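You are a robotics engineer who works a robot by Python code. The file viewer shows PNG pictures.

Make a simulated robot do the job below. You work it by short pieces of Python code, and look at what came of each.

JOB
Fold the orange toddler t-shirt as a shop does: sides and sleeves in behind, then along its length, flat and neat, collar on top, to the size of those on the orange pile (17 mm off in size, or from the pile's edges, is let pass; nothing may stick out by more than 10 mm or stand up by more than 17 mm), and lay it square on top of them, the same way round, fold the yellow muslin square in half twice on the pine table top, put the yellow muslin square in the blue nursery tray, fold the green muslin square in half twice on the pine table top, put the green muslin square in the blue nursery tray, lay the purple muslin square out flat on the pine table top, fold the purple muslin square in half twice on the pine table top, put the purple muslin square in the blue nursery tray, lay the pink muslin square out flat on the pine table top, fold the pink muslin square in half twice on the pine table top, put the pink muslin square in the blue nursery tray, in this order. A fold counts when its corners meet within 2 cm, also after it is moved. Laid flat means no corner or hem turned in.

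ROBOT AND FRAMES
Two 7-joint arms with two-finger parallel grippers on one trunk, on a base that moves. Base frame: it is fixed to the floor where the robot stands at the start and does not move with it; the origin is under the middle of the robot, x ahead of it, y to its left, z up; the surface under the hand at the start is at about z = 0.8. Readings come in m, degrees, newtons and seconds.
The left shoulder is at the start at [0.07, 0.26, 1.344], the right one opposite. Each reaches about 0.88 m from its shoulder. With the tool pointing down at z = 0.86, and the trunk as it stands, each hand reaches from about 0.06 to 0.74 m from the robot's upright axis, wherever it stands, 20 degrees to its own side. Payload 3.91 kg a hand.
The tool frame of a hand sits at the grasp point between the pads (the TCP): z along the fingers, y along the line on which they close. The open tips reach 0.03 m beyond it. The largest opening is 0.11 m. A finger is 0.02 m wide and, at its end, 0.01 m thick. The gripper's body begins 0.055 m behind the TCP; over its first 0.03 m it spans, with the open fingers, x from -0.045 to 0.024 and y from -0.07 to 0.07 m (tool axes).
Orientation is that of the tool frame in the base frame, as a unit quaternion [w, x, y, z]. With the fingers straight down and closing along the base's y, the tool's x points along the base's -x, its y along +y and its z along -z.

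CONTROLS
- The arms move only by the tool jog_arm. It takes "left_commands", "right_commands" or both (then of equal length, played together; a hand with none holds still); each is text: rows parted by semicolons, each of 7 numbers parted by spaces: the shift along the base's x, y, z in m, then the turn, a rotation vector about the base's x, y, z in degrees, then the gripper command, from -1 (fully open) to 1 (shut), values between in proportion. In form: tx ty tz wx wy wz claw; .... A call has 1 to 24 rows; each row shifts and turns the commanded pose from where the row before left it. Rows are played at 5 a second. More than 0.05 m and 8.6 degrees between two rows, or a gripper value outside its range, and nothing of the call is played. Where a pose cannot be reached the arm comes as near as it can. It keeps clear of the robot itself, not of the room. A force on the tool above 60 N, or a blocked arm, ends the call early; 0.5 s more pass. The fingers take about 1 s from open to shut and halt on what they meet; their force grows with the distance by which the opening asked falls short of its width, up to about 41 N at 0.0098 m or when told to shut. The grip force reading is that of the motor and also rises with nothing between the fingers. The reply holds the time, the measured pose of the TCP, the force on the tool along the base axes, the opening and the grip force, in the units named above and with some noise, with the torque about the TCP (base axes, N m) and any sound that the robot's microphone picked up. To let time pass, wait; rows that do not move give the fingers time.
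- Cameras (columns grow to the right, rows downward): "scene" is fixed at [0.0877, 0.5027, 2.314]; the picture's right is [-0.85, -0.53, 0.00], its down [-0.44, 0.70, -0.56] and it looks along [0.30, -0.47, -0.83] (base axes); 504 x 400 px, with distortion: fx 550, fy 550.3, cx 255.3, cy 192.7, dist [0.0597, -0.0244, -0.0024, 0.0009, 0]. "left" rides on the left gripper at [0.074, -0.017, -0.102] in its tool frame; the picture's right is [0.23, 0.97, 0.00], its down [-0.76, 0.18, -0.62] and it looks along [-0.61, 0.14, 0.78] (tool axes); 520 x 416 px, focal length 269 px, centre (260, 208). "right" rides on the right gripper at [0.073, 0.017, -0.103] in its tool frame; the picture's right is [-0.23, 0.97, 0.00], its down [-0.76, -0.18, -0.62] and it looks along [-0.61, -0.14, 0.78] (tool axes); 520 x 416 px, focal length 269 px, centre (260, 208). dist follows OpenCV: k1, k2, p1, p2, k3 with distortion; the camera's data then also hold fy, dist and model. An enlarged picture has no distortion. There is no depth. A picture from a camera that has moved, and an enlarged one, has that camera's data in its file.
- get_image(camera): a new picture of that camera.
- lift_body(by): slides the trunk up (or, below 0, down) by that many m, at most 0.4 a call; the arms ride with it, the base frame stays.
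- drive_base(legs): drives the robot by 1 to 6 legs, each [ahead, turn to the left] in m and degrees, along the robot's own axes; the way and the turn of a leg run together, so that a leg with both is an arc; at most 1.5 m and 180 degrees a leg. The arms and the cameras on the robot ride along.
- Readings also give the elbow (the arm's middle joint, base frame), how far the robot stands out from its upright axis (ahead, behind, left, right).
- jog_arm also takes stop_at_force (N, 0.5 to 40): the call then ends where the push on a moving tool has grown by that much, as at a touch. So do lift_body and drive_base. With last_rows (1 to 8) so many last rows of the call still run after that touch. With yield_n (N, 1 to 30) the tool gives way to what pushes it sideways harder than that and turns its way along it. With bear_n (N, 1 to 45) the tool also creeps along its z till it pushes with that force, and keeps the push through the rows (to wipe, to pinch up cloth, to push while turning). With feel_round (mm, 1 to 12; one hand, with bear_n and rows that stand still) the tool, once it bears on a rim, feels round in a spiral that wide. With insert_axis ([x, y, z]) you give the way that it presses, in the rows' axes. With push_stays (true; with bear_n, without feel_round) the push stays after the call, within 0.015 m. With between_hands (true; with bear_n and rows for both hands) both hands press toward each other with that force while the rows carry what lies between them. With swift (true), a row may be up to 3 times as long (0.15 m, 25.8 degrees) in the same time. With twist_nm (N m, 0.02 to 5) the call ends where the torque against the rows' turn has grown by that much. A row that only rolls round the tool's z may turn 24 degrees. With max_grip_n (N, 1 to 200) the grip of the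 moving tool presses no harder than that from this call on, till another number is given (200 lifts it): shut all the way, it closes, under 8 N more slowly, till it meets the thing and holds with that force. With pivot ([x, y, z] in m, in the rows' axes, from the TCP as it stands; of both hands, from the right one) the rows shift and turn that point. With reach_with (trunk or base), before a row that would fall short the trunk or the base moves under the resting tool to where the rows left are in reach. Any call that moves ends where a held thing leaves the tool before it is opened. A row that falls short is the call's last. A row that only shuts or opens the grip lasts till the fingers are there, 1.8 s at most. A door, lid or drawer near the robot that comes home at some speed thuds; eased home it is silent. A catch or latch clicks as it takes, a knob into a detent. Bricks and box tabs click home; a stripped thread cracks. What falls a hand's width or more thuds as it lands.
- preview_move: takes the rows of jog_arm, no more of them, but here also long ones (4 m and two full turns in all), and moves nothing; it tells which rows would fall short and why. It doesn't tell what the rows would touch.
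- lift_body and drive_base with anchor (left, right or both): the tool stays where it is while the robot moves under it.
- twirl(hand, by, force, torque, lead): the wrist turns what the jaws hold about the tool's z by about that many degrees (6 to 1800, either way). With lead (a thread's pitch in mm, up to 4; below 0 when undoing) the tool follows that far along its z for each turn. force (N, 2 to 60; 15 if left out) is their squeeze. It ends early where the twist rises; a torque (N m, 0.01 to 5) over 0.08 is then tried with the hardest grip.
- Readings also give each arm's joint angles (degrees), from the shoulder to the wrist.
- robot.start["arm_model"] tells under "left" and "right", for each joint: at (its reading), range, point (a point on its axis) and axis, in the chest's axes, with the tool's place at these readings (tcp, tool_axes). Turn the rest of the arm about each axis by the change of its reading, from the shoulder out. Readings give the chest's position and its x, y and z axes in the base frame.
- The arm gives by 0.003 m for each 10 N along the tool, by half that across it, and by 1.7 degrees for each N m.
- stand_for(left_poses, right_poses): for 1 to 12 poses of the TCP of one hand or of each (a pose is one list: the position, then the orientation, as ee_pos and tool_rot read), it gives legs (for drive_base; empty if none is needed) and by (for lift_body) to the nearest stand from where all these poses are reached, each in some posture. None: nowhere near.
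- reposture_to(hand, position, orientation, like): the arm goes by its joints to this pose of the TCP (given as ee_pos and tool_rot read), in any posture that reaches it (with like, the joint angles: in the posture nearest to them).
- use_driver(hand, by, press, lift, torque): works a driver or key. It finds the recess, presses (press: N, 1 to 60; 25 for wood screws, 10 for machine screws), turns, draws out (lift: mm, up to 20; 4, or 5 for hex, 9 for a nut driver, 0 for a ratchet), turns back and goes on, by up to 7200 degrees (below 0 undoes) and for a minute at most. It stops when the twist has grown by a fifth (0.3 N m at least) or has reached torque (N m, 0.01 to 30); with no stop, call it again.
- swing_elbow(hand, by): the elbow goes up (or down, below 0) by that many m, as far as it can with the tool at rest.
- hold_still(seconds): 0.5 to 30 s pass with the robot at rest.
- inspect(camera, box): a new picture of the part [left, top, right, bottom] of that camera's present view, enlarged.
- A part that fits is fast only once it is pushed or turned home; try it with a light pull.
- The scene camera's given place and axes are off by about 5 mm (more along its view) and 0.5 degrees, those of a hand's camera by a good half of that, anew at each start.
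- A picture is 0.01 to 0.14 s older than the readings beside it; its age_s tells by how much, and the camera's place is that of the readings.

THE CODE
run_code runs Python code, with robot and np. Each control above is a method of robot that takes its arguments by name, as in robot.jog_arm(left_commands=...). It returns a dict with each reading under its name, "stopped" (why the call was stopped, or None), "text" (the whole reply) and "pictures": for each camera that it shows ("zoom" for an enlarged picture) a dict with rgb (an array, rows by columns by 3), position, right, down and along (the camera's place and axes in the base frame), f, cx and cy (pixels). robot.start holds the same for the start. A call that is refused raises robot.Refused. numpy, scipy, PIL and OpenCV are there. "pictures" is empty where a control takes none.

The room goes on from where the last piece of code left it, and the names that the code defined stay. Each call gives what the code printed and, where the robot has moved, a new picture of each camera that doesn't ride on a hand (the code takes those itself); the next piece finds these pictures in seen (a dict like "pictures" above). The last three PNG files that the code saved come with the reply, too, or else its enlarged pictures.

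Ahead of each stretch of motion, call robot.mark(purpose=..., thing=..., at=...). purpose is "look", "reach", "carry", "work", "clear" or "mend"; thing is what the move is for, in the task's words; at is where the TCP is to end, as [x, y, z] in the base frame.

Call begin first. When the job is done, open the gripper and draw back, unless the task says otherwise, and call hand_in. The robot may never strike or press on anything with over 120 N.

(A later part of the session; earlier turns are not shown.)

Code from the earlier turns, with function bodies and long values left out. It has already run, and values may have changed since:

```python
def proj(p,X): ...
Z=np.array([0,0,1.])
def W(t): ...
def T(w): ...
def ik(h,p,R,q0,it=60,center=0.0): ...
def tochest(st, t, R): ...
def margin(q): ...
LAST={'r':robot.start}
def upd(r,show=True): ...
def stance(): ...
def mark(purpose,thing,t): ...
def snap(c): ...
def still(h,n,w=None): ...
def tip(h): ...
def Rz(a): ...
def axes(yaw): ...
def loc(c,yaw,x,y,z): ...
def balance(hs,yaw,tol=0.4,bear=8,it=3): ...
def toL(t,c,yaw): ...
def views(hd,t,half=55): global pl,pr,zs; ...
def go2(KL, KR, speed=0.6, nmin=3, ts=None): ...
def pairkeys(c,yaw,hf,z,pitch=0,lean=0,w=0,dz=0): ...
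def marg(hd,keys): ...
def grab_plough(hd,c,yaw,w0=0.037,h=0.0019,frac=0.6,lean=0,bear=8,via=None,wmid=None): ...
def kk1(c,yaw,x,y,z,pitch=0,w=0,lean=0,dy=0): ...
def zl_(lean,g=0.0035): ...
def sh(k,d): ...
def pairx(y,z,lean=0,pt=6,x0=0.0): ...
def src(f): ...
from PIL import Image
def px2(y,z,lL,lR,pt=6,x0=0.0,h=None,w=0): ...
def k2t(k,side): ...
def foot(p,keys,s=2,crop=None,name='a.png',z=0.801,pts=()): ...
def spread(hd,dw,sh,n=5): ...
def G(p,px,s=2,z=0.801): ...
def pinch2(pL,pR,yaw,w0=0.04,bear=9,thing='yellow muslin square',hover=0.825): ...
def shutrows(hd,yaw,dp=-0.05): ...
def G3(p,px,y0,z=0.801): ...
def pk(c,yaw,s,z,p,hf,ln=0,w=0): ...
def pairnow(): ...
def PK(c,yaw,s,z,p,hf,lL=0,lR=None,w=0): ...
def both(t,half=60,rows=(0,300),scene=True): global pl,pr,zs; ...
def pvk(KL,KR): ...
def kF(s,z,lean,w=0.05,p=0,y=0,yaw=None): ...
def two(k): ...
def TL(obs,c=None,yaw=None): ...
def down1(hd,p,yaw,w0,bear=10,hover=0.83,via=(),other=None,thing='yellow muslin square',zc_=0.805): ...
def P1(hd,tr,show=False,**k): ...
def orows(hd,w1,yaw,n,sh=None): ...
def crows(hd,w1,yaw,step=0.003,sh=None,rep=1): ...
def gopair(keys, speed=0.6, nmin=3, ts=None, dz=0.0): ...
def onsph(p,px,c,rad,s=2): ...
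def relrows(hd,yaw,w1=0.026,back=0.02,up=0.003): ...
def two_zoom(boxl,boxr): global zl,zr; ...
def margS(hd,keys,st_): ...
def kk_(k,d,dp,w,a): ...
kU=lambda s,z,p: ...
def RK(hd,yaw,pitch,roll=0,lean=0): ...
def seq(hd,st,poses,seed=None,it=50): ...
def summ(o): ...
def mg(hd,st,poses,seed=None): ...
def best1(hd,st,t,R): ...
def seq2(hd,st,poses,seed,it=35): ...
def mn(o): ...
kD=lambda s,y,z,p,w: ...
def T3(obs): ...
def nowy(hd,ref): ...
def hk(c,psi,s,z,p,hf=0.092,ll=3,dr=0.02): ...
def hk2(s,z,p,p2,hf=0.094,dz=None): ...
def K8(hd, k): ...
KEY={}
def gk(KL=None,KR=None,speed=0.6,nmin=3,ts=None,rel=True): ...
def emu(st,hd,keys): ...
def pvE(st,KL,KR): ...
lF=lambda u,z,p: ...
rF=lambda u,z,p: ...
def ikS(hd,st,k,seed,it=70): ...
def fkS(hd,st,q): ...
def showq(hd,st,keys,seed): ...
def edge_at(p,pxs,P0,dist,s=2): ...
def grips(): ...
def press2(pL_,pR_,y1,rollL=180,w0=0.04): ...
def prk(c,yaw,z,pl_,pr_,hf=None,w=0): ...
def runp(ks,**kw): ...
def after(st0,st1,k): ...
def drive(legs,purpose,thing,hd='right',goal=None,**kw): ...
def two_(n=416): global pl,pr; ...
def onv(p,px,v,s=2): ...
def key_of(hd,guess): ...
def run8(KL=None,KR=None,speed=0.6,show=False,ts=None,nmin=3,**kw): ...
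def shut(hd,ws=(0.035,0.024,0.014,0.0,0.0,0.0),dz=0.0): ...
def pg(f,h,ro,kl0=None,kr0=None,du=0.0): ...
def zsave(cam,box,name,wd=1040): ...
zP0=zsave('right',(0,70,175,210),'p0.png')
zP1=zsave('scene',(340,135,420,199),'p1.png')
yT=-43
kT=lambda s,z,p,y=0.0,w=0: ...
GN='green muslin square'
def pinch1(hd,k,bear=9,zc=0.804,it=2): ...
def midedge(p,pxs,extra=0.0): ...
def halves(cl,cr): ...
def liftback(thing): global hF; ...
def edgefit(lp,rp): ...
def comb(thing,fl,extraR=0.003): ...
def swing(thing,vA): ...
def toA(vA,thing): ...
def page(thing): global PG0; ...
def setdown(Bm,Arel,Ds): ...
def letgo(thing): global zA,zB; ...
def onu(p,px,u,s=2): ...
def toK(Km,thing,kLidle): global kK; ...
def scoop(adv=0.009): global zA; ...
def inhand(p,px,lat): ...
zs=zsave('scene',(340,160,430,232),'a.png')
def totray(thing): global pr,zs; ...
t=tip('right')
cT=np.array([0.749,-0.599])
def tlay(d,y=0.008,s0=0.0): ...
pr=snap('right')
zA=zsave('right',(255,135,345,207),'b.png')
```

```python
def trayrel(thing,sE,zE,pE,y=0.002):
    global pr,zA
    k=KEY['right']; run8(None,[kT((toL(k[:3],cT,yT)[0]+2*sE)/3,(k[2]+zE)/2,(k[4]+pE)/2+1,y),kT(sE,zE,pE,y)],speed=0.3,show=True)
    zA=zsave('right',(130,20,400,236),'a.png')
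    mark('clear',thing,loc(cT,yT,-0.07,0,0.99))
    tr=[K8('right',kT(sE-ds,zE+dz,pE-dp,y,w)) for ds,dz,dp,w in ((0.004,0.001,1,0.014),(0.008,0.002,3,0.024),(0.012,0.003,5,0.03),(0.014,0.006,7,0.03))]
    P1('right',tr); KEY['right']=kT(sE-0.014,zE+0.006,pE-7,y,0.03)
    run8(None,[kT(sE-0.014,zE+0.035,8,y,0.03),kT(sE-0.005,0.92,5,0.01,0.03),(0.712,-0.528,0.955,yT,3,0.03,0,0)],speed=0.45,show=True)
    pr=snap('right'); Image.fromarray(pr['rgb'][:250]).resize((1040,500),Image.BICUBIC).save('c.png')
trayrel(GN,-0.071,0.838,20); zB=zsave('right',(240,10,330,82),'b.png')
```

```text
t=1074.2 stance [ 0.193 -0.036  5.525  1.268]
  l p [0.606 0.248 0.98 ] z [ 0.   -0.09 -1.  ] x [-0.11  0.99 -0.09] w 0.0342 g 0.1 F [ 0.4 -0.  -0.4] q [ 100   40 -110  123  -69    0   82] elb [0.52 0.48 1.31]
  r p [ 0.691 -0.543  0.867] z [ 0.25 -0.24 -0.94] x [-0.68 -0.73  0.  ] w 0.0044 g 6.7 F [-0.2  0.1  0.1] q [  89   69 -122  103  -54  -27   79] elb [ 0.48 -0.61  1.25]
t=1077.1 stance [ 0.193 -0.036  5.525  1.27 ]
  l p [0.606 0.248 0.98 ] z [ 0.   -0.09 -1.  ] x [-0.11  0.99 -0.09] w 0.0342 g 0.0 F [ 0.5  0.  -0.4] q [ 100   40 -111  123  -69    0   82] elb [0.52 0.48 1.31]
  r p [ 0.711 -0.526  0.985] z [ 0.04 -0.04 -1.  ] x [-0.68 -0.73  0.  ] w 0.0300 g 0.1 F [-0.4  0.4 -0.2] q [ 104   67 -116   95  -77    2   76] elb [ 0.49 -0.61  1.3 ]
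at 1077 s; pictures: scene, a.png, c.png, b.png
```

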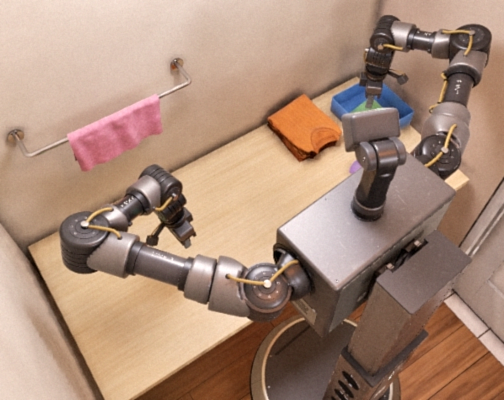

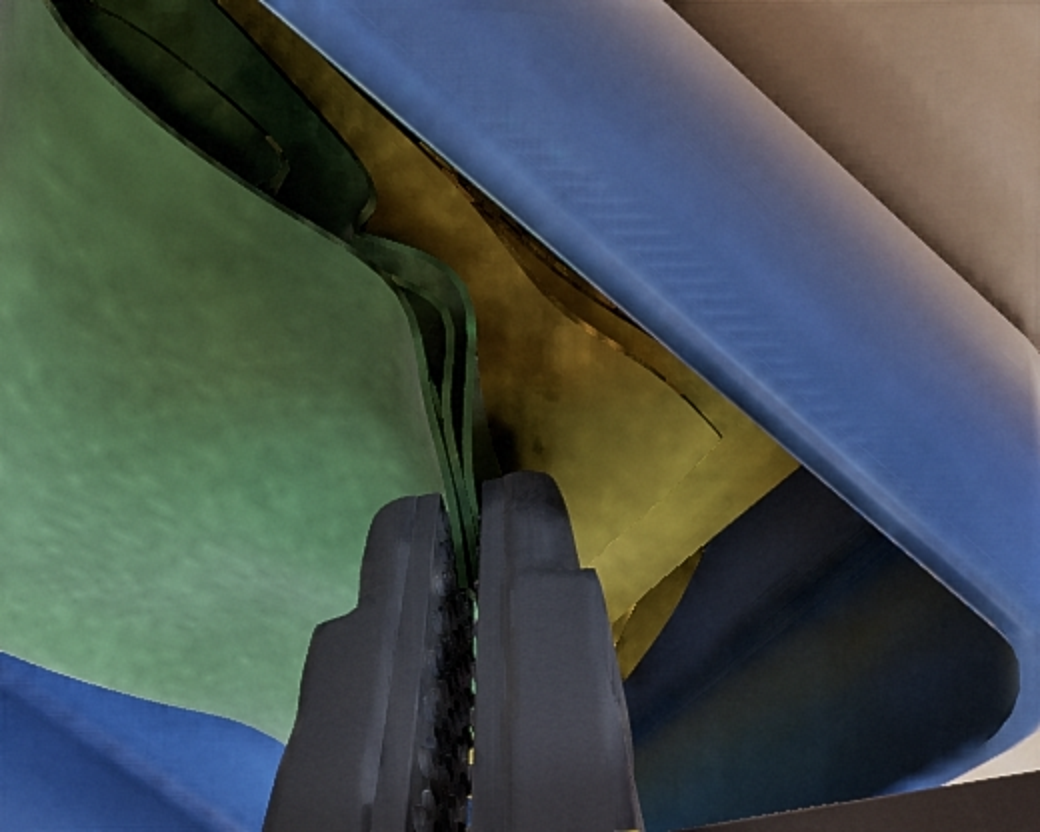

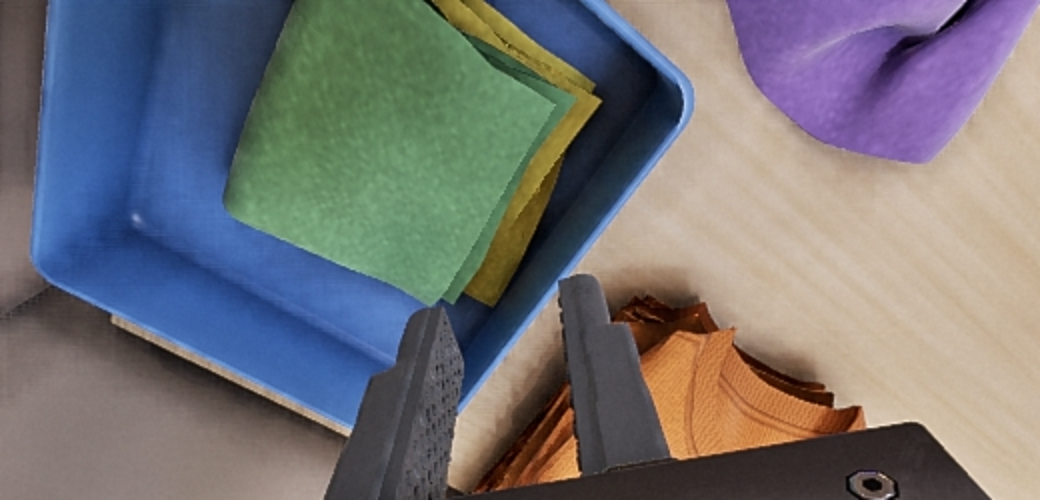

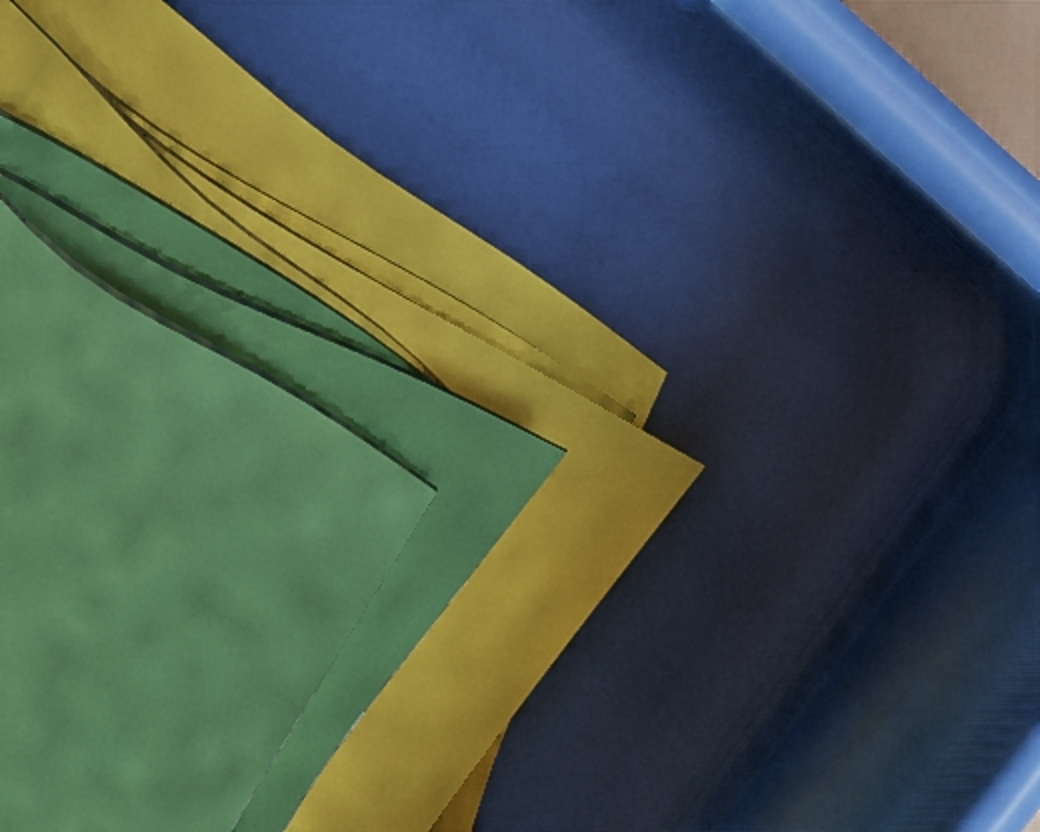

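```python
PU='purple muslin square'
print('green',[G(zB,x,2,0.815).round(4) for x in ((437,489),(567,450))])
print('tip of purple',T3([(zP0,(60,182),2),(zP1,(933,397),2)]))
print([G(zP0,x,2,0.815).round(3) for x in ((50,225),(105,375),(250,400),(520,470),(1000,680),(400,180))])
zs=zsave('scene',(335,135,415,199),'b.png')
```

```text
green [array([ 0.68 , -0.535,  0.815]), array([ 0.672, -0.529,  0.815])]
tip of purple (array([ 0.442, -0.499,  0.916]), array([0.003, 0.003]))
[array([ 0.501, -0.573,  0.815]), array([ 0.535, -0.574,  0.815]), array([ 0.537, -0.545,  0.815]), array([ 0.545, -0.49 ,  0.815]), array([ 0.591, -0.38 ,  0.815]), array([ 0.478, -0.501,  0.815])]
at 1077 s; pictures: b.png
```

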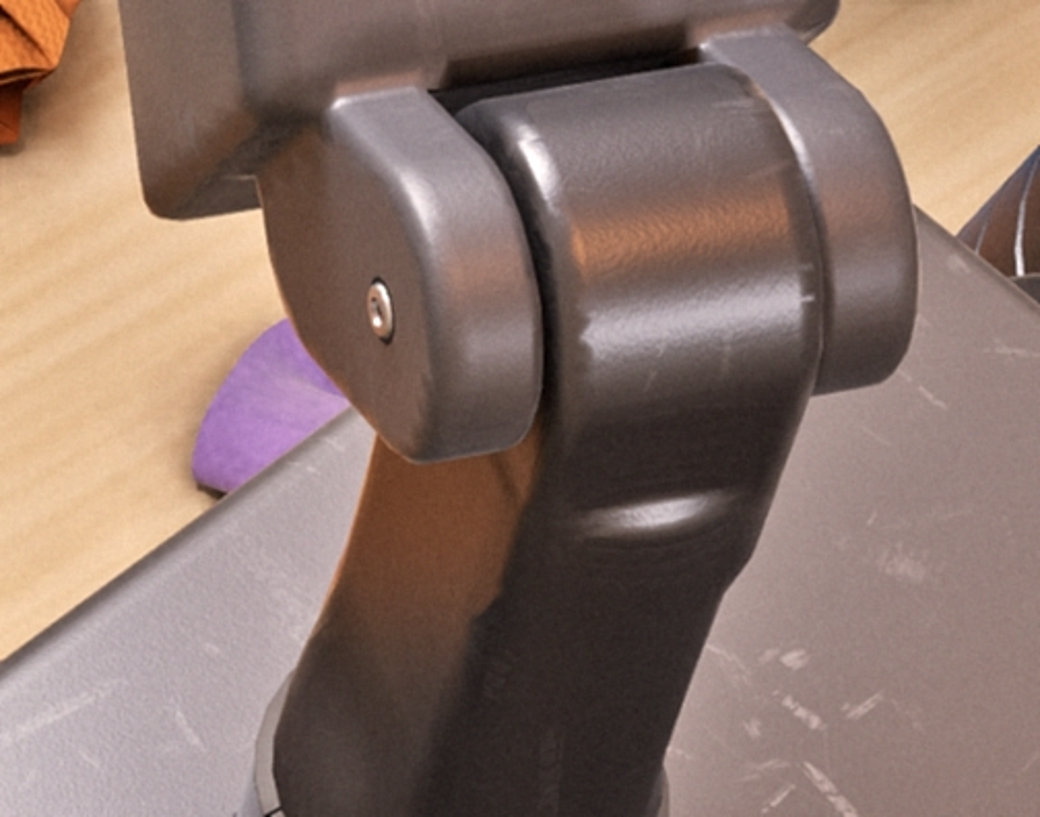

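```python
q=LAST['r']['right_joint angles']; print(q,T(LAST['r']['right_elbow']).round(3),LAST['r']['stands out'])
showq('right',stance(),[(0.712,-0.528,0.955,yT,3,0.03,0,0),(0.64,-0.5,0.93,0,0,0.03,0,0),(0.58,-0.5,0.90,30,0,0.03,0,0),(0.53,-0.54,0.87,30,0,0.03,0,0),(0.5,-0.57,0.81,30,0,0.03,0,0),(0.5,-0.57,0.81,30,-25,0.03,0,0),(0.5,-0.57,0.81,-30,25,0.03,0,0),(0.58,-0.42,0.82,30,0,0.03,0,0)],q)
Image.fromarray(zP0['rgb']).resize((1040,832),Image.BICUBIC).save('a.png')
```

```text
[104.5, 67.0, -115.6, 95.2, -76.8, 1.5, 76.0] [ 0.491 -0.608  1.301] [0.52, 0.28, 0.56, 0.67]
[0.71, -0.53, 0.96, -43.0, 3.0, 0.03, 0.0, 0.0] [ 103.   67. -113.   95.  -78.    1.   75.] e0.000 cam [ 0.64 -0.57  1.09] elb [ 0.49 -0.61  1.3 ]
[0.64, -0.5, 0.93, 0.0, 0.0, 0.03, 0.0, 0.0] [  97.   74. -109.  111.  -78.   -2.   41.] e0.000 cam [ 0.62 -0.57  1.06] elb [ 0.45 -0.63  1.28]
[0.58, -0.5, 0.9, 30.0, 0.0, 0.03, 0.0, 0.0] [ 82.  81. -98. 120. -77.  -9.  13.] e0.000 cam [ 0.6  -0.57  1.03] elb [ 0.41 -0.65  1.25]
[0.53, -0.54, 0.87, 30.0, 0.0, 0.03, 0.0, 0.0] [ 57.  90. -82. 120. -68. -12.   3.] e0.000 cam [ 0.55 -0.61  1.  ] elb [ 0.35 -0.66  1.26]
[0.5, -0.57, 0.81, 30.0, 0.0, 0.03, 0.0, 0.0] [ 36.  91. -77. 113. -51. -14.  -7.] e0.000 cam [ 0.52 -0.64  0.94] elb [ 0.34 -0.66  1.25]
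[0.5, -0.57, 0.81, 30.0, -25.0, 0.03, 0.0, 0.0] [  74.   71. -113.  103.  -79.  -10.    9.] e0.000 cam [ 0.57 -0.61  0.94] elb [ 0.46 -0.62  1.22]
[0.5, -0.57, 0.81, -30.0, 25.0, 0.03, 0.0, 0.0] [ 24.  94. -91. 125.  -4. -45.  35.] e0.000 cam [ 0.4  -0.6   0.92] elb [ 0.32 -0.67  1.27]
[0.58, -0.42, 0.82, 30.0, 0.0, 0.03, 0.0, 0.0] [ 67.  68. -96. 120. -69. -21.  24.] e0.000 cam [ 0.6  -0.49  0.95] elb [ 0.47 -0.61  1.2 ]
at 1077 s; pictures: a.png
```

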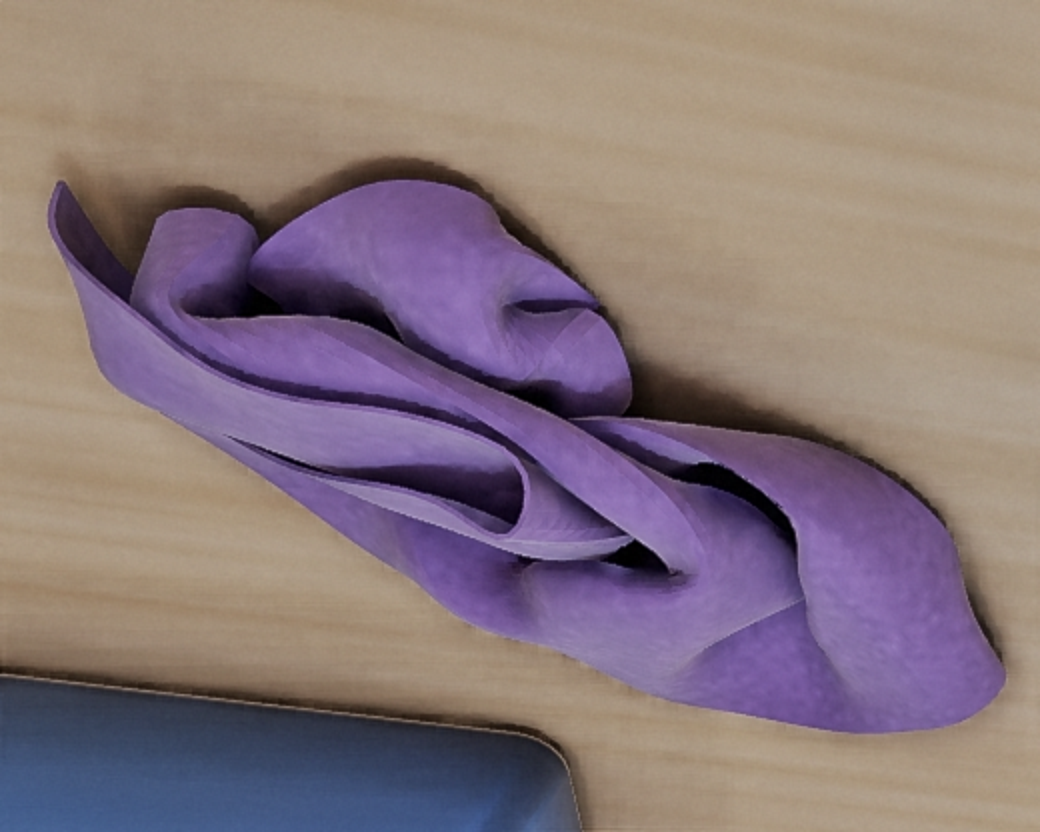

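```python
SB=(0.051,-0.004,-30.5,1.269); q=[104,40,-115,100,-70,0,60]
print('pick'); showq('right',SB,[(0.56,-0.5,0.92,60,0,0.03,0,0),(0.5,-0.57,0.87,90,0,0.03,0,0),(0.5,-0.57,0.812,90,0,0.03,0,0),(0.5,-0.57,0.812,-90,0,0.03,0,0),(0.52,-0.45,1.0,40,0,0,0,0),(0.5,-0.25,1.15,20,0,0,0,0)],q)
for c_,y_ in (((0.58,-0.08),-10),((0.60,-0.05),0),((0.56,-0.12),-20)):
    print('lay',c_,y_); a,b=axes(y_)
    for hd,sg in (('left',1),('right',-1)):
        ks=[(*loc(c_,y_,s,sg*0.107,z),y_,p,0,0,0) for s,z,p in ((0.16,1.03,22),(0.04,0.94,25),(-0.09,0.812,28),(-0.09,0.812,15),(0,0.802,0))]
        o=seq2(hd,SB,[(k[:3],RK(hd,k[3],k[4])) for k in ks],[100,20,-112,110,-65,0,90]); print('  ',hd,summ(o))
```

```text
pick
[0.56, -0.5, 0.92, 60.0, 0.0, 0.03, 0.0, 0.0] [  92.   -3. -133.   31.  -66.   37.  -49.] e0.000 cam [ 0.61 -0.55  1.05] elb [ 0.33 -0.42  1.26]
[0.5, -0.57, 0.87, 90.0, 0.0, 0.03, 0.0, 0.0] [  86.   10. -117.   37.  -70.   19.  -90.] e0.000 cam [ 0.57 -0.59  1.  ] elb [ 0.28 -0.49  1.23]
[0.5, -0.57, 0.81, 90.0, 0.0, 0.03, 0.0, 0.0] [  80.    5. -127.   26.  -62.   28.  -89.] e0.000 cam [ 0.57 -0.59  0.95] elb [ 0.29 -0.46  1.18]
[0.5, -0.57, 0.81, -90.0, 0.0, 0.03, 0.0, 0.0] [  99.   -4. -147.   80.  -54.    1. -172.] e0.207 cam [ 0.43 -0.37  0.95] elb [ 0.32 -0.42  1.3 ]
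[0.52, -0.45, 1.0, 40.0, 0.0, 0.0, 0.0, 0.0] [ 106.   -4. -147.  139.  -84.  -85. -172.] e0.396 cam [ 0.28 -0.38  1.02] elb [ 0.32 -0.41  1.35]
[0.5, -0.25, 1.15, 20.0, 0.0, 0.0, 0.0, 0.0] [ 122.  -23. -147.  144.  -84.  -91. -172.] e0.287 cam [ 0.33 -0.33  1.1 ] elb [ 0.32 -0.28  1.43]
lay (0.58, -0.08) -10
   left  12  11   0  11  17 | q7 77 105 161 117 79
   right  -9  11  12  14   0 | q7 43 65 79 75 0
lay (0.6, -0.05) 0
   left   9   9   0  10  16 | q7 84 116 171 130 86
   right  -9   6  18  13  -9 | q7 41 44 49 55 -13
lay (0.56, -0.12) -20
   left  14  13   5  13  17 | q7 70 95 137 104 72
   right   6  15   8  13   9 | q7 53 84 106 94 59
at 1077 s; pictures: none, as the robot has not moved
```

```python
def follow(hd,keys,center=0.0,q=None):
    q=np.array(LAST['r'][hd+'_joint angles'] if q is None else q,float); L,R_=gk(*([[KEY[hd]]+keys,None] if hd=='left' else [None,[KEY[hd]]+keys]),speed=0.7); tr=L or R_; st=stance(); out=[]
    for i,(p,R,w) in enumerate(tr):
        pc,Rr,Rc,c=tochest(st,p,R); q,e,pts=ik(hd,pc,Rr,q,it=20,center=center); out.append((Rc@pts[3]+c,q.copy(),e))
    for i in list(range(0,len(tr),4))+[len(tr)-1]: print(i,(tr[i][0]).round(3),out[i][1].round(0),'elb',out[i][0].round(3),'e%.3f'%out[i][2])
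AP=[(0.65,-0.51,0.945,10,-3,0.03,0,0),(0.57,-0.52,0.915,80,-8,0.03,8,0)]
follow('right',AP+[(0.505,-0.565,0.86,88,-15,0.03,14,0),(0.497,-0.573,0.815,88,-15,0.03,14,0)])
```

```text
0 [ 0.709 -0.525  0.985] [ 105.   67. -116.   96.  -77.    2.   75.] elb [ 0.49  -0.608  1.301] e0.000
4 [ 0.698 -0.521  0.984] [ 105.   68. -116.   98.  -77.    2.   66.] elb [ 0.484 -0.612  1.3  ] e0.000
8 [ 0.683 -0.515  0.982] [ 106.   69. -117.  100.  -77.    3.   54.] elb [ 0.478 -0.616  1.3  ] e0.000
12 [ 0.664 -0.511  0.978] [ 106.   70. -118.  104.  -78.    3.   39.] elb [ 0.472 -0.619  1.299] e0.000
16 [ 0.643 -0.51   0.973] [ 107.   71. -120.  107.  -79.    3.   21.] elb [ 0.465 -0.623  1.298] e0.000
20 [ 0.623 -0.511  0.967] [ 107.   73. -121.  111.  -79.    1.   -1.] elb [ 0.458 -0.627  1.296] e0.000
24 [ 0.603 -0.513  0.958] [ 107.   73. -123.  113.  -80.    0.  -21.] elb [ 0.454 -0.629  1.293] e0.000
28 [ 0.578 -0.516  0.946] [ 106.   74. -125.  116.  -81.   -2.  -32.] elb [ 0.452 -0.63   1.289] e0.000
32 [ 0.534 -0.541  0.916] [ 102.   75. -129.  118.  -82.   -8.  -37.] elb [ 0.447 -0.633  1.276] e0.000
36 [ 0.509 -0.561  0.877] [  95.   75. -132.  115.  -76.  -14.  -40.] elb [ 0.444 -0.634  1.261] e0.000
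40 [ 0.505 -0.566  0.843] [  90.   73. -134.  111.  -69.  -15.  -43.] elb [ 0.453 -0.629  1.249] e0.000
40 [ 0.505 -0.566  0.843] [  90.   73. -134.  111.  -69.  -15.  -43.] elb [ 0.453 -0.629  1.249] e0.000
at 1077 s; pictures: none, as the robot has not moved
```

```python
def followS(hd,st,k0,keys,q):
    L,R_=gk(*([[k0]+keys,None] if hd=='left' else [None,[k0]+keys]),speed=0.7,rel=False); tr=L or R_; q=np.array(q,float); E=[];mm=[]
    for p,R,w in tr:
        pc,Rr,Rc,c=tochest(st,p,R); q,e,pts=ik(hd,pc,Rr,q,it=20,center=0.02); E.append(Rc@pts[3]+c); mm.append(margin(q) if e<0.002 else -9)
    E=np.array(E); print(np.round(st,2),'min v %.3f'%E[:,1].min(),'margin',int(min(mm)),'end',q.round(0),E[-1].round(2))
s0=stance(); q=LAST['r']['right_joint angles']; k0=KEY['right']
for dz,dh in ((0,0),(0.1,0),(0.16,0),(0,12),(0,20),(0.1,12)):
    st=(s0[0],s0[1],s0[2]+dh,s0[3]+dz); k1=after(s0,st,k0)
    for ln,pt in ((0,0),(12,-10)):
        followS('right',st,k1,[(0.57,-0.52,0.93,80,pt/2,0.03,ln/2,0),(0.5,-0.57,0.86,88,pt,0.03,ln,0),(0.497,-0.573,0.815,88,pt,0.03,ln,0)],q)
```

```text
[ 0.19 -0.04  5.53  1.27] min v -0.667 margin 3 end [  67.   92. -107.  114.  -52.  -14.  -66.] [ 0.34 -0.66  1.26]
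[ 0.19 -0.04  5.53  1.27] min v -0.650 margin 0 end [  77.   80. -114.  110.  -71.  -15.  -51.] [ 0.41 -0.65  1.24]
[ 0.19 -0.04  5.53  1.37] min v -0.658 margin 7 end [  46.   81. -103.  100.  -35.  -15.  -70.] [ 0.38 -0.65  1.3 ]
[ 0.19 -0.04  5.53  1.37] min v -0.635 margin 7 end [  54.   71. -105.   95.  -57.  -18.  -58.] [ 0.44 -0.62  1.28]
[ 0.19 -0.04  5.53  1.43] min v -0.647 margin 7 end [ 36.  73. -99.  89. -28. -13. -73.] [ 0.4  -0.63  1.32]
[ 0.19 -0.04  5.53  1.43] min v -0.623 margin 7 end [  45.   65. -101.   84.  -51.  -17.  -63.] [ 0.45 -0.6   1.29]
[ 0.19 -0.04 17.53  1.27] min v -0.640 margin 0 end [  56.  106. -113.  116.  -34.  -12.  -70.] [ 0.38 -0.64  1.3 ]
[ 0.19 -0.04 17.53  1.27] min v -0.634 margin -9 end [ 39.  96. -90. 114. -56. -16. -54.] [ 0.45 -0.63  1.28]
[ 0.19 -0.04 25.53  1.27] min v -0.615 margin 0 end [  60.  115. -127.  114.  -25.  -10.  -74.] [ 0.41 -0.61  1.32]
[ 0.19 -0.04 25.53  1.27] min v -0.608 margin 0 end [  38.  104. -105.  115.  -40.  -14.  -56.] [ 0.49 -0.6   1.31]
[ 0.19 -0.04 17.53  1.37] min v -0.636 margin 6 end [  36.   90. -114.  102.  -13.  -12.  -68.] [ 0.46 -0.62  1.34]
[ 0.19 -0.04 17.53  1.37] min v -0.624 margin 7 end [  40.   84. -105.  100.  -42.  -16.  -57.] [ 0.49 -0.61  1.31]
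at 1077 s; pictures: none, as the robot has not moved
```

```python
mark('reach',PU,np.array([0.56,-0.52,0.95]))
r=upd(robot.lift_body(by=0.16,anchor='right'),show=True)
KEY['left']=(*tip('left'),*KEY['left'][3:]); KEY['right']=(*tip('right'),*KEY['right'][3:])
run8(None,[(0.65,-0.51,0.94,10,-3,0.03,0,0),(0.56,-0.525,0.905,80,-6,0.03,7,0)],speed=0.95,show=True)
pr=snap('right'); Image.fromarray(pr['rgb'][:300]).resize((1040,600),Image.BICUBIC).save('c.png')
```

```text
t=1080.0 stance [ 0.193 -0.036  5.525  1.428]
  l p [0.606 0.248 1.14 ] z [ 0.   -0.09 -1.  ] x [-0.11  0.99 -0.09] w 0.0342 g 0.1 F [ 0.7 -0.1 -0.5] q [ 100   40 -110  123  -69    0   82] elb [0.52 0.48 1.47]
  r p [ 0.711 -0.526  0.984] z [ 0.04 -0.04 -1.  ] x [-0.68 -0.73  0.  ] w 0.0300 g 0.0 F [-0.7  0.3 -0.1] q [  83   60 -120   83  -53   -2   72] elb [ 0.52 -0.58  1.39]
t=1084.4 stance [ 0.193 -0.037  5.525  1.429]
  l p [0.606 0.248 1.141] z [ 0.   -0.09 -1.  ] x [-0.11  0.99 -0.09] w 0.0342 g 0.2 F [ 0.6 -0.2 -0.5] q [ 100   40 -110  123  -69    0   82] elb [0.52 0.48 1.47]
  r p [ 0.563 -0.522  0.936] z [-0.14 -0.08 -0.99] x [ 0.97 -0.19 -0.12] w 0.0300 g 0.0 F [-0.2  0.2 -0.1] q [  75   67 -123  100  -54  -12  -43] elb [ 0.48 -0.61  1.37]
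at 1084 s; pictures: scene, c.png
```

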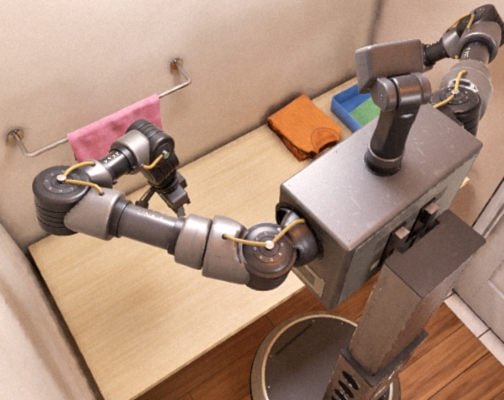

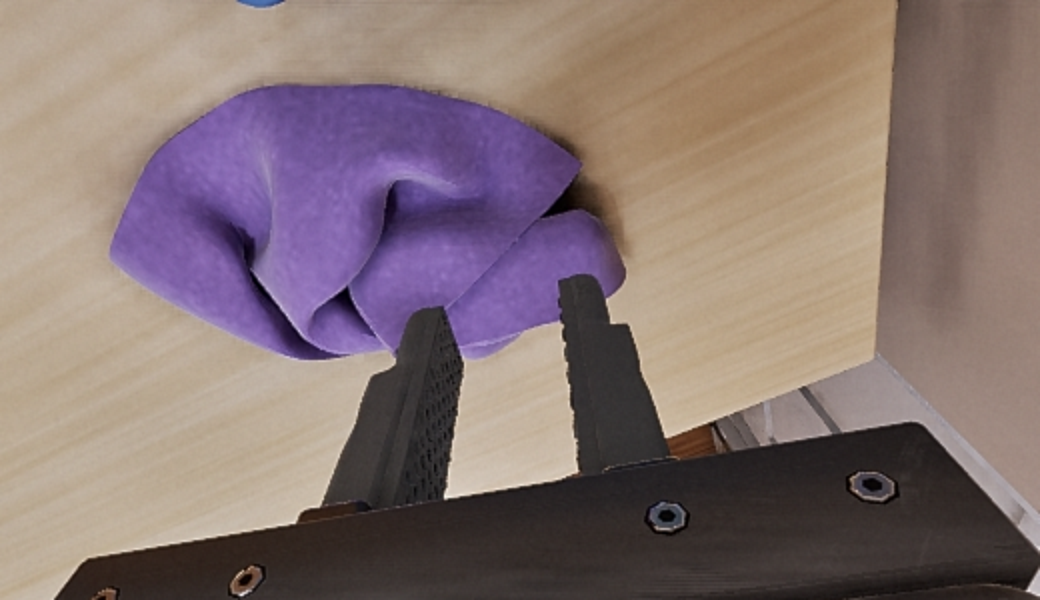

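```python
zP3=zsave('right',(45,25,325,200),'a.png'); zP4=zsave('right',(215,55,325,160),'c.png'); print(T(pr['position']).round(3),T(zP0['position']).round(3))
```

```text
[ 0.643 -0.547  1.03 ] [ 0.315 -0.312  1.174]
at 1084 s; pictures: a.png, c.png
```

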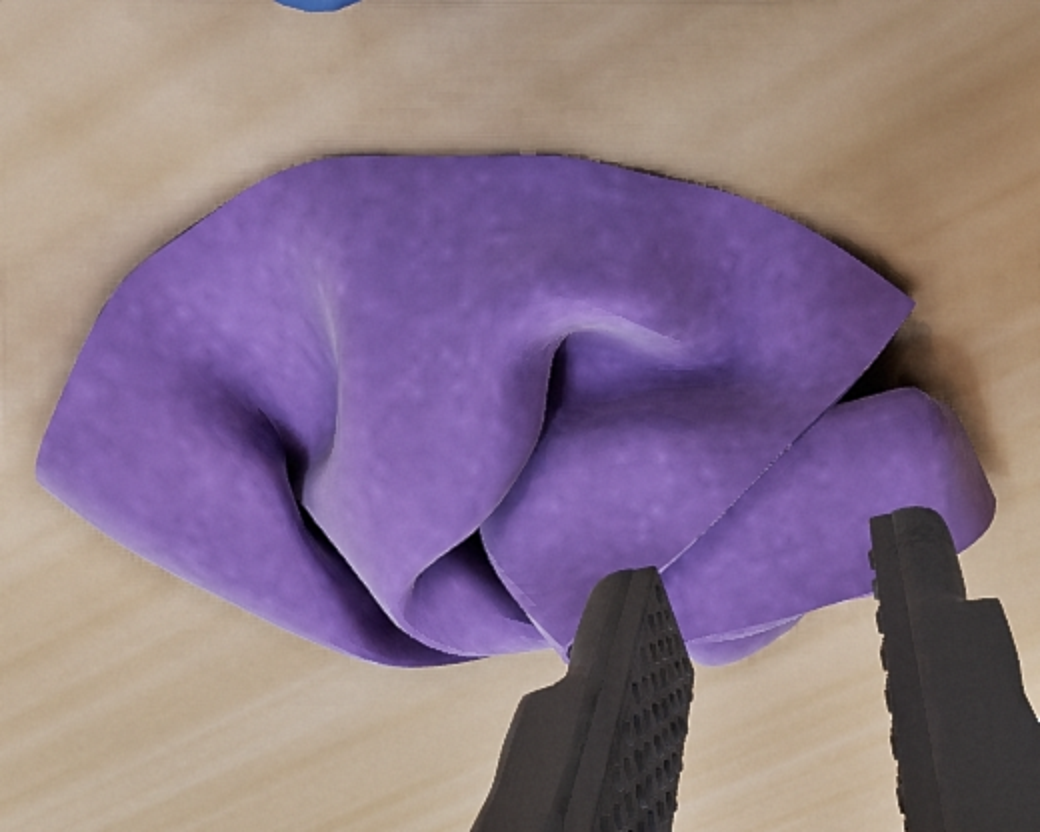

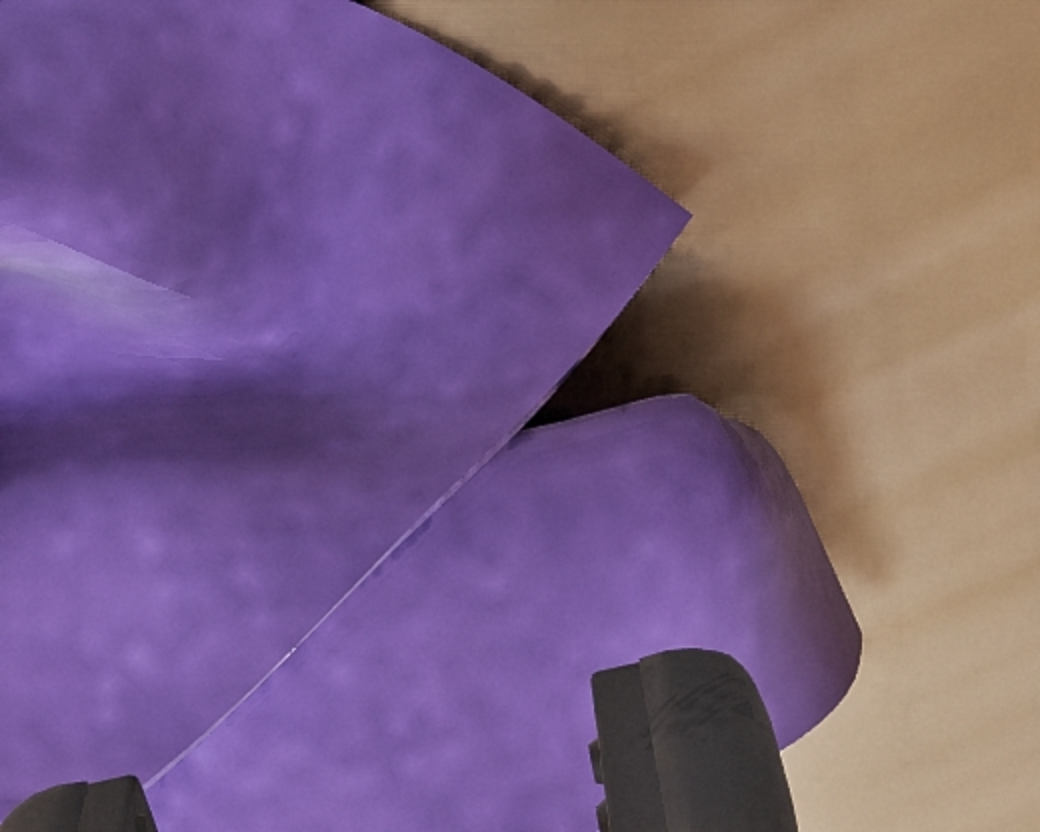

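```python
for c_ in ((105,375),(60,182),(48,225)): print(c_,T3([(zP4,(692,215),2),(zP0,c_,2)]))
for z_ in (0.803,0.81,0.82,0.83):
    X=G(zP4,(692,215),2,z_); print(z_,X.round(3),((proj(zP0,W(X))+0.5)*2).round(0),((proj(zP1,W(X))+0.5)*2).round(0))
print('lobe tip',T3([(zP3,(38,470),2),(zP0,(1003,680),2)]))
print('hem2',[G(zP3,x,2,z_).round(3) for x,z_ in (((835,405),0.82),((750,490),0.83),((660,572),0.835))])
print('hem1',[G(zP3,x,2,0.803).round(3) for x in ((830,243),(730,192),(570,156),(330,156),(125,277),(38,470))])
```

```text
(105, 375) (array([ 0.544, -0.573,  0.805]), array([0.007, 0.007]))
(60, 182) (array([ 0.521, -0.585,  0.767]), array([0.017, 0.017]))
(48, 225) (array([ 0.526, -0.583,  0.778]), array([0.016, 0.016]))
0.803 [ 0.547 -0.568  0.803] [183. 402.] [749. 286.]
0.81 [ 0.55  -0.567  0.81 ] [174. 428.] [746. 265.]
0.82 [ 0.554 -0.566  0.82 ] [160. 465.] [741. 234.]
0.83 [ 0.558 -0.565  0.83 ] [145. 504.] [736. 204.]
lobe tip (array([ 0.601, -0.38 ,  0.805]), array([0.002, 0.002]))
hem2 [array([ 0.542, -0.543,  0.82 ]), array([ 0.538, -0.519,  0.83 ]), array([ 0.532, -0.493,  0.835])]
hem1 [array([ 0.567, -0.555,  0.803]), array([ 0.585, -0.54 ,  0.803]), array([ 0.604, -0.514,  0.803]), array([ 0.623, -0.474,  0.803]), array([ 0.623, -0.424,  0.803]), array([ 0.602, -0.377,  0.803])]
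at 1084 s; pictures: none, as the robot has not moved
```

```python
Pc=np.array([0.547,-0.568,0]); yp=37; pp_=loc(Pc,yp,0.026,0.011,0)
mark('reach',PU,pp_+Z*0.832)
run8(None,[(pp_[0]+0.001,pp_[1]+0.004,0.87,50,-2,0.03,2,0),(*pp_[:2],0.838,yp,0,0.03,0,0)],speed=0.8,show=True)
pr=snap('right'); foot(pr,[KEY['right']],crop=(0,0,520,300),name='c.png',z=0.803)
print(T3([(zP4,(692,215),2),(zP0,(175,405),2)]))
```

```text
t=1086.6 stance [ 0.193 -0.036  5.525  1.428]
  l p [0.606 0.248 1.14 ] z [ 0.   -0.09 -1.  ] x [-0.11  0.99 -0.09] w 0.0342 g 0.0 F [ 0.6 -0.1 -0.5] q [ 100   40 -110  123  -69    0   82] elb [0.52 0.48 1.47]
  r p [ 0.561 -0.544  0.867] z [ 0.  0. -1.] x [ 0.6 -0.8 -0. ] w 0.0300 g 0.0 F [-0.5  0.6 -0.1] q [  60   68 -120   90  -32  -11  -12] elb [ 0.46 -0.61  1.33]
(array([ 0.547, -0.568,  0.805]), array([0.001, 0.001]))
at 1087 s; pictures: scene, c.png
```

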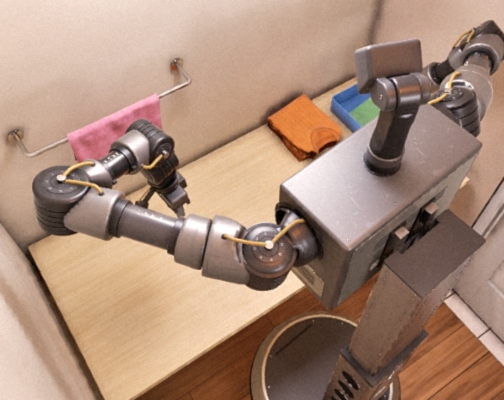

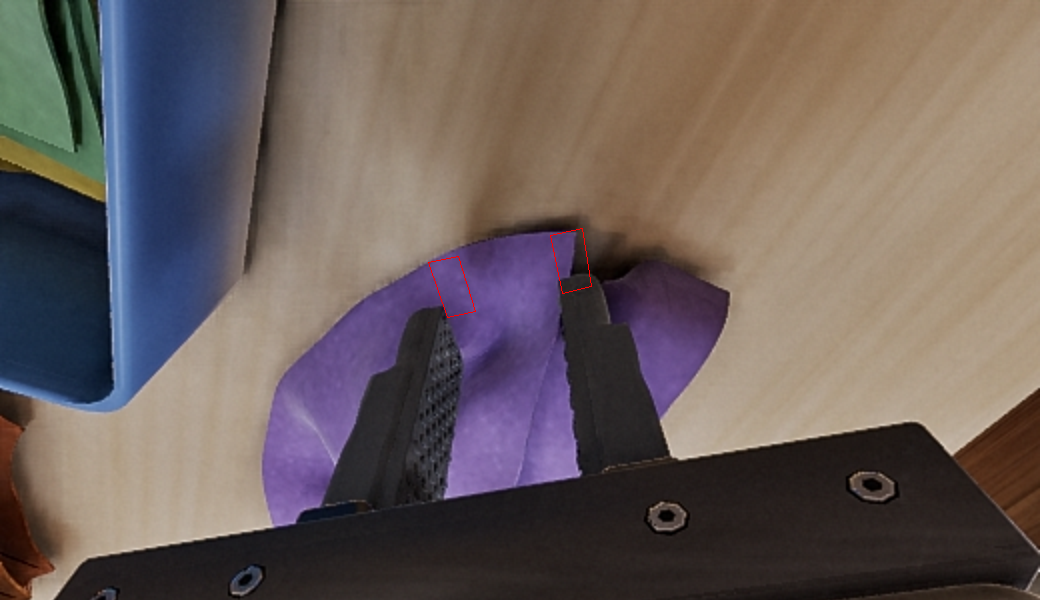

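```python
zG=zsave('right',(0,30,80,110),'a.png')
yp=44; pp_=loc(Pc,yp,0.028,0.008,0)
run8(None,[(*pp_[:2],0.824,yp,0,0.03,0,0)],speed=0.5,nmin=2)
pinch1('right',KEY['right'])
pr=snap('right'); Image.fromarray(pr['rgb'][:300]).resize((1040,600),Image.BICUBIC).save('c.png')
```

```text
right cop 0.0109 dp 0.20
right cop 0.0114 dp 0.17
{'right': (array([-0.004, -0.008]), 8.1)}
{'left': (0.0342, 0.0), 'right': (0.0, 31.9)} [ 0.562 -0.543  0.802]
at 1094 s; pictures: scene, a.png, c.png
```

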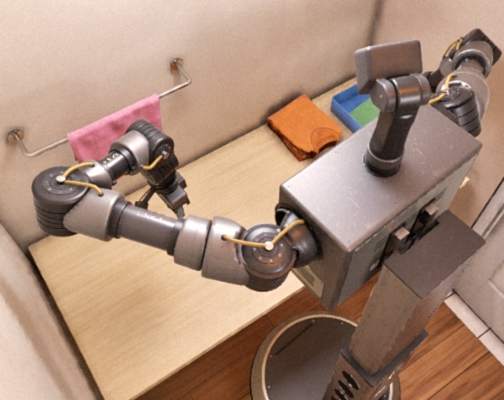

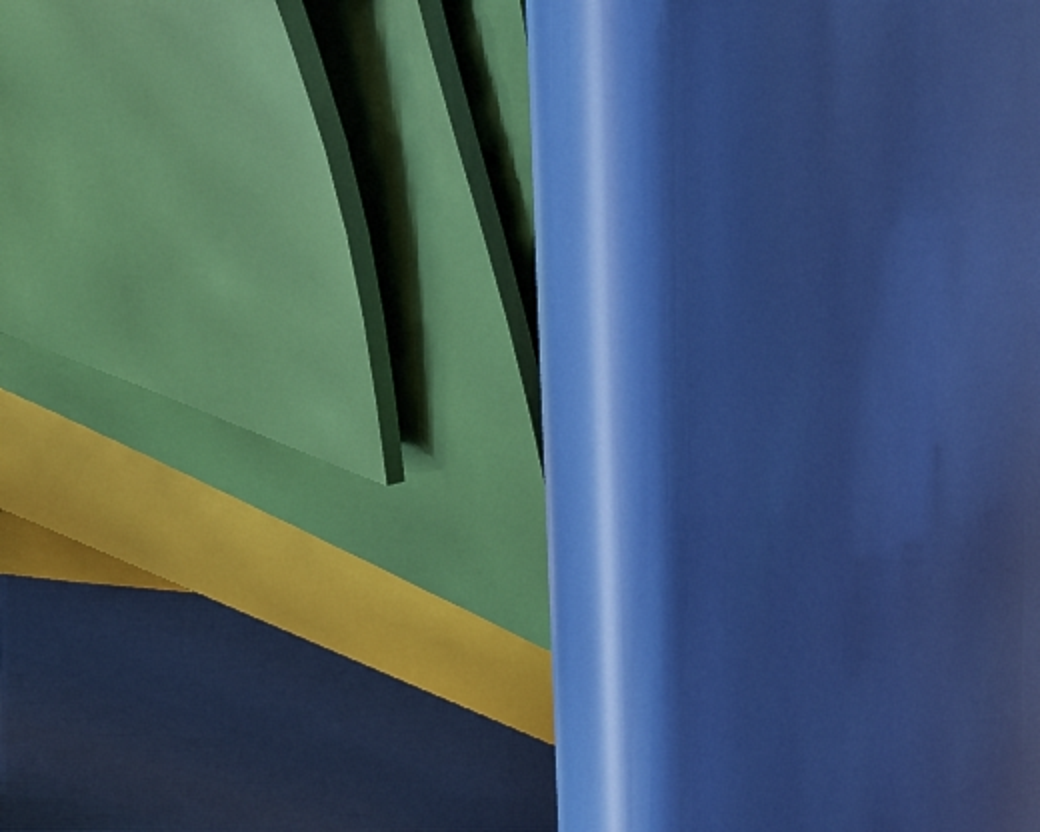

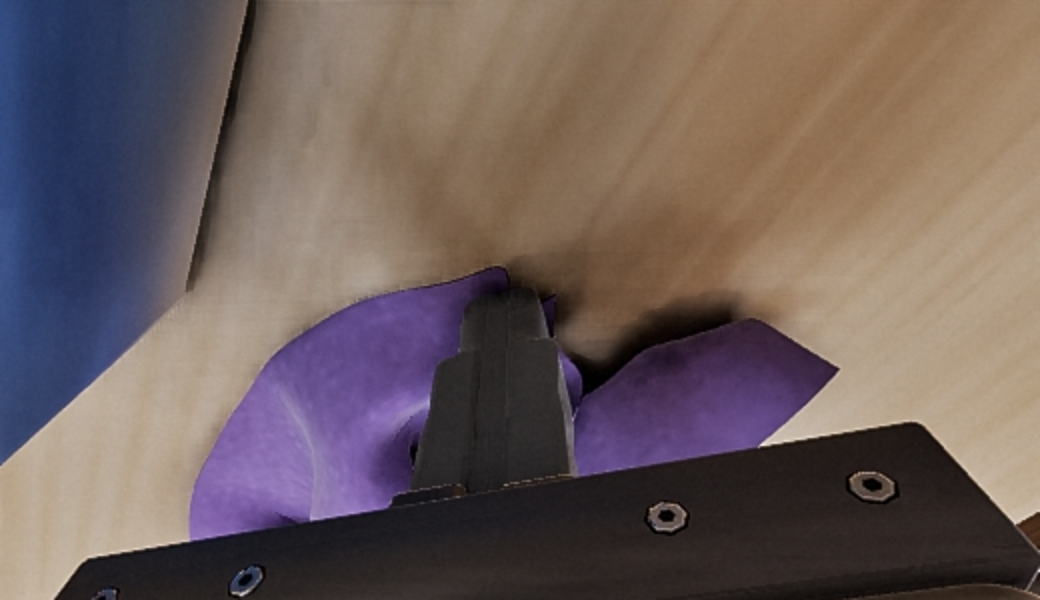

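```python
zA=zsave('right',(195,115,315,211),'c.png'); print(G(pr,(840,368),2,0.805).round(3),T3([(pr,(840,368),2),(zP0,(60,182),2)]))
```

```text
[ 0.476 -0.581  0.805] (array([ 0.489, -0.577,  0.812]), array([0.007, 0.007]))
at 1094 s; pictures: c.png
```

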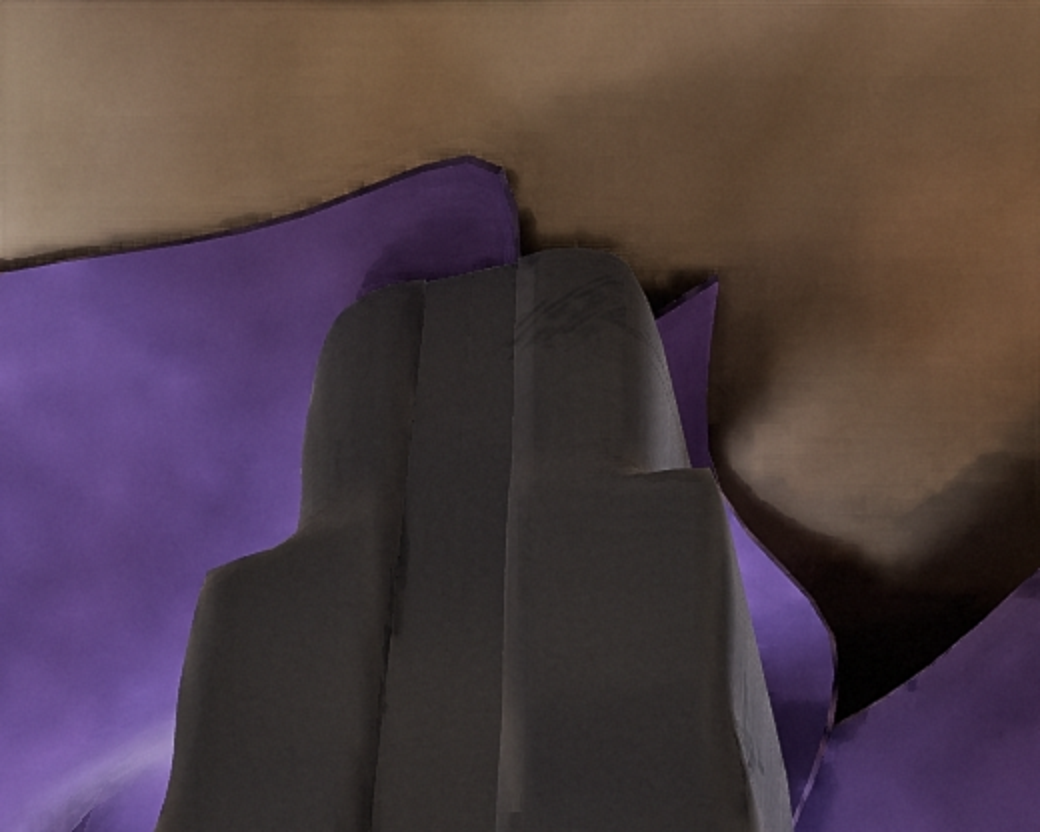

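```python
mark('mend',PU,pp_+Z*0.85); k=KEY['right']
run8(None,[(k[0],k[1],0.815,yp,0,0.012,0,0),(k[0],k[1],0.828,yp,0,0.038,0,0)],speed=0.25)
pr=snap('right'); foot(pr,[KEY['right']],crop=(60,40,460,260),s=3,name='c.png',z=0.803);
```

```text
at 1095 s; pictures: scene, c.png
```

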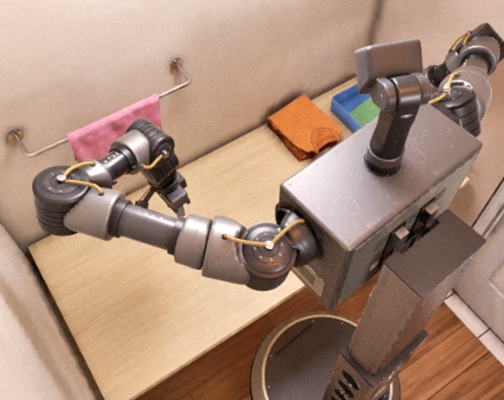

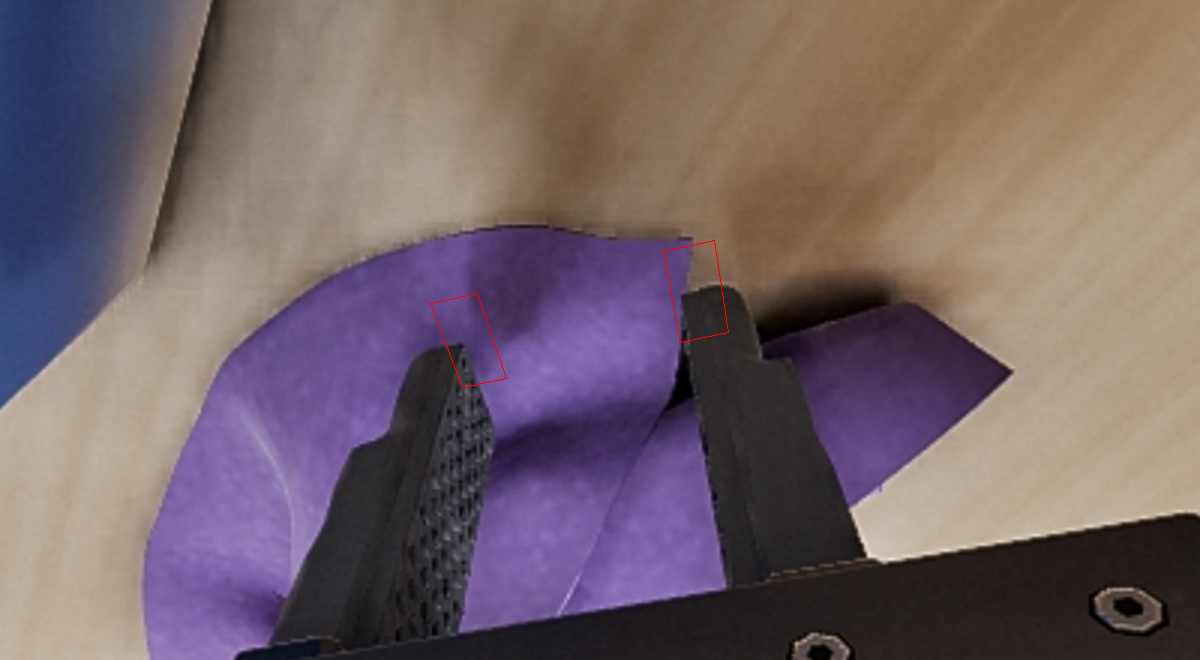

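```python
g3=lambda x,y,z=0.802: G(pr,(x+180,y+120),3,z)
Pc=g3(692,238); h1=g3(540,226); h2=g3(672,395,0.808); print(Pc.round(4),h1.round(4),h2.round(4))
az=lambda d: np.degrees(np.arctan2(d[1],d[0])); print(az(h1-Pc),az(h2-Pc),az(g3(400,248)-Pc))
yp=(az(h1-Pc)+az(h2-Pc))/2; pp_=loc(Pc,yp,0.033,0.0,0); print(yp,pp_)
run8(None,[(*pp_[:2],0.822,yp,0,0.03,0,0)],speed=0.7)
run8(None,[(*pp_[:2],0.805,yp,0,0.03,0,0)],speed=0.3)
P1('right',still('right',3),bear_n=9); balance(['right'],yp,bear=9,it=2); print(tip('right').round(4),T(LAST['r']['right_elbow']).round(3))
zA=zsave('right',(170,90,340,226),'c.png')
```

```text
[ 0.552 -0.568  0.802] [ 0.579 -0.555  0.802] [ 0.538 -0.539  0.808]
26.354336605475975 116.29364884930447 32.899110653643554
71.32399272739022 [ 0.563 -0.537  0.   ]
right cop -0.017 dp -0.68
{'right': (array([ 0.007, -0.008]), 8.7)}
[ 0.563 -0.536  0.802] [ 0.472 -0.597  1.305]
at 1100 s; pictures: scene, c.png
```

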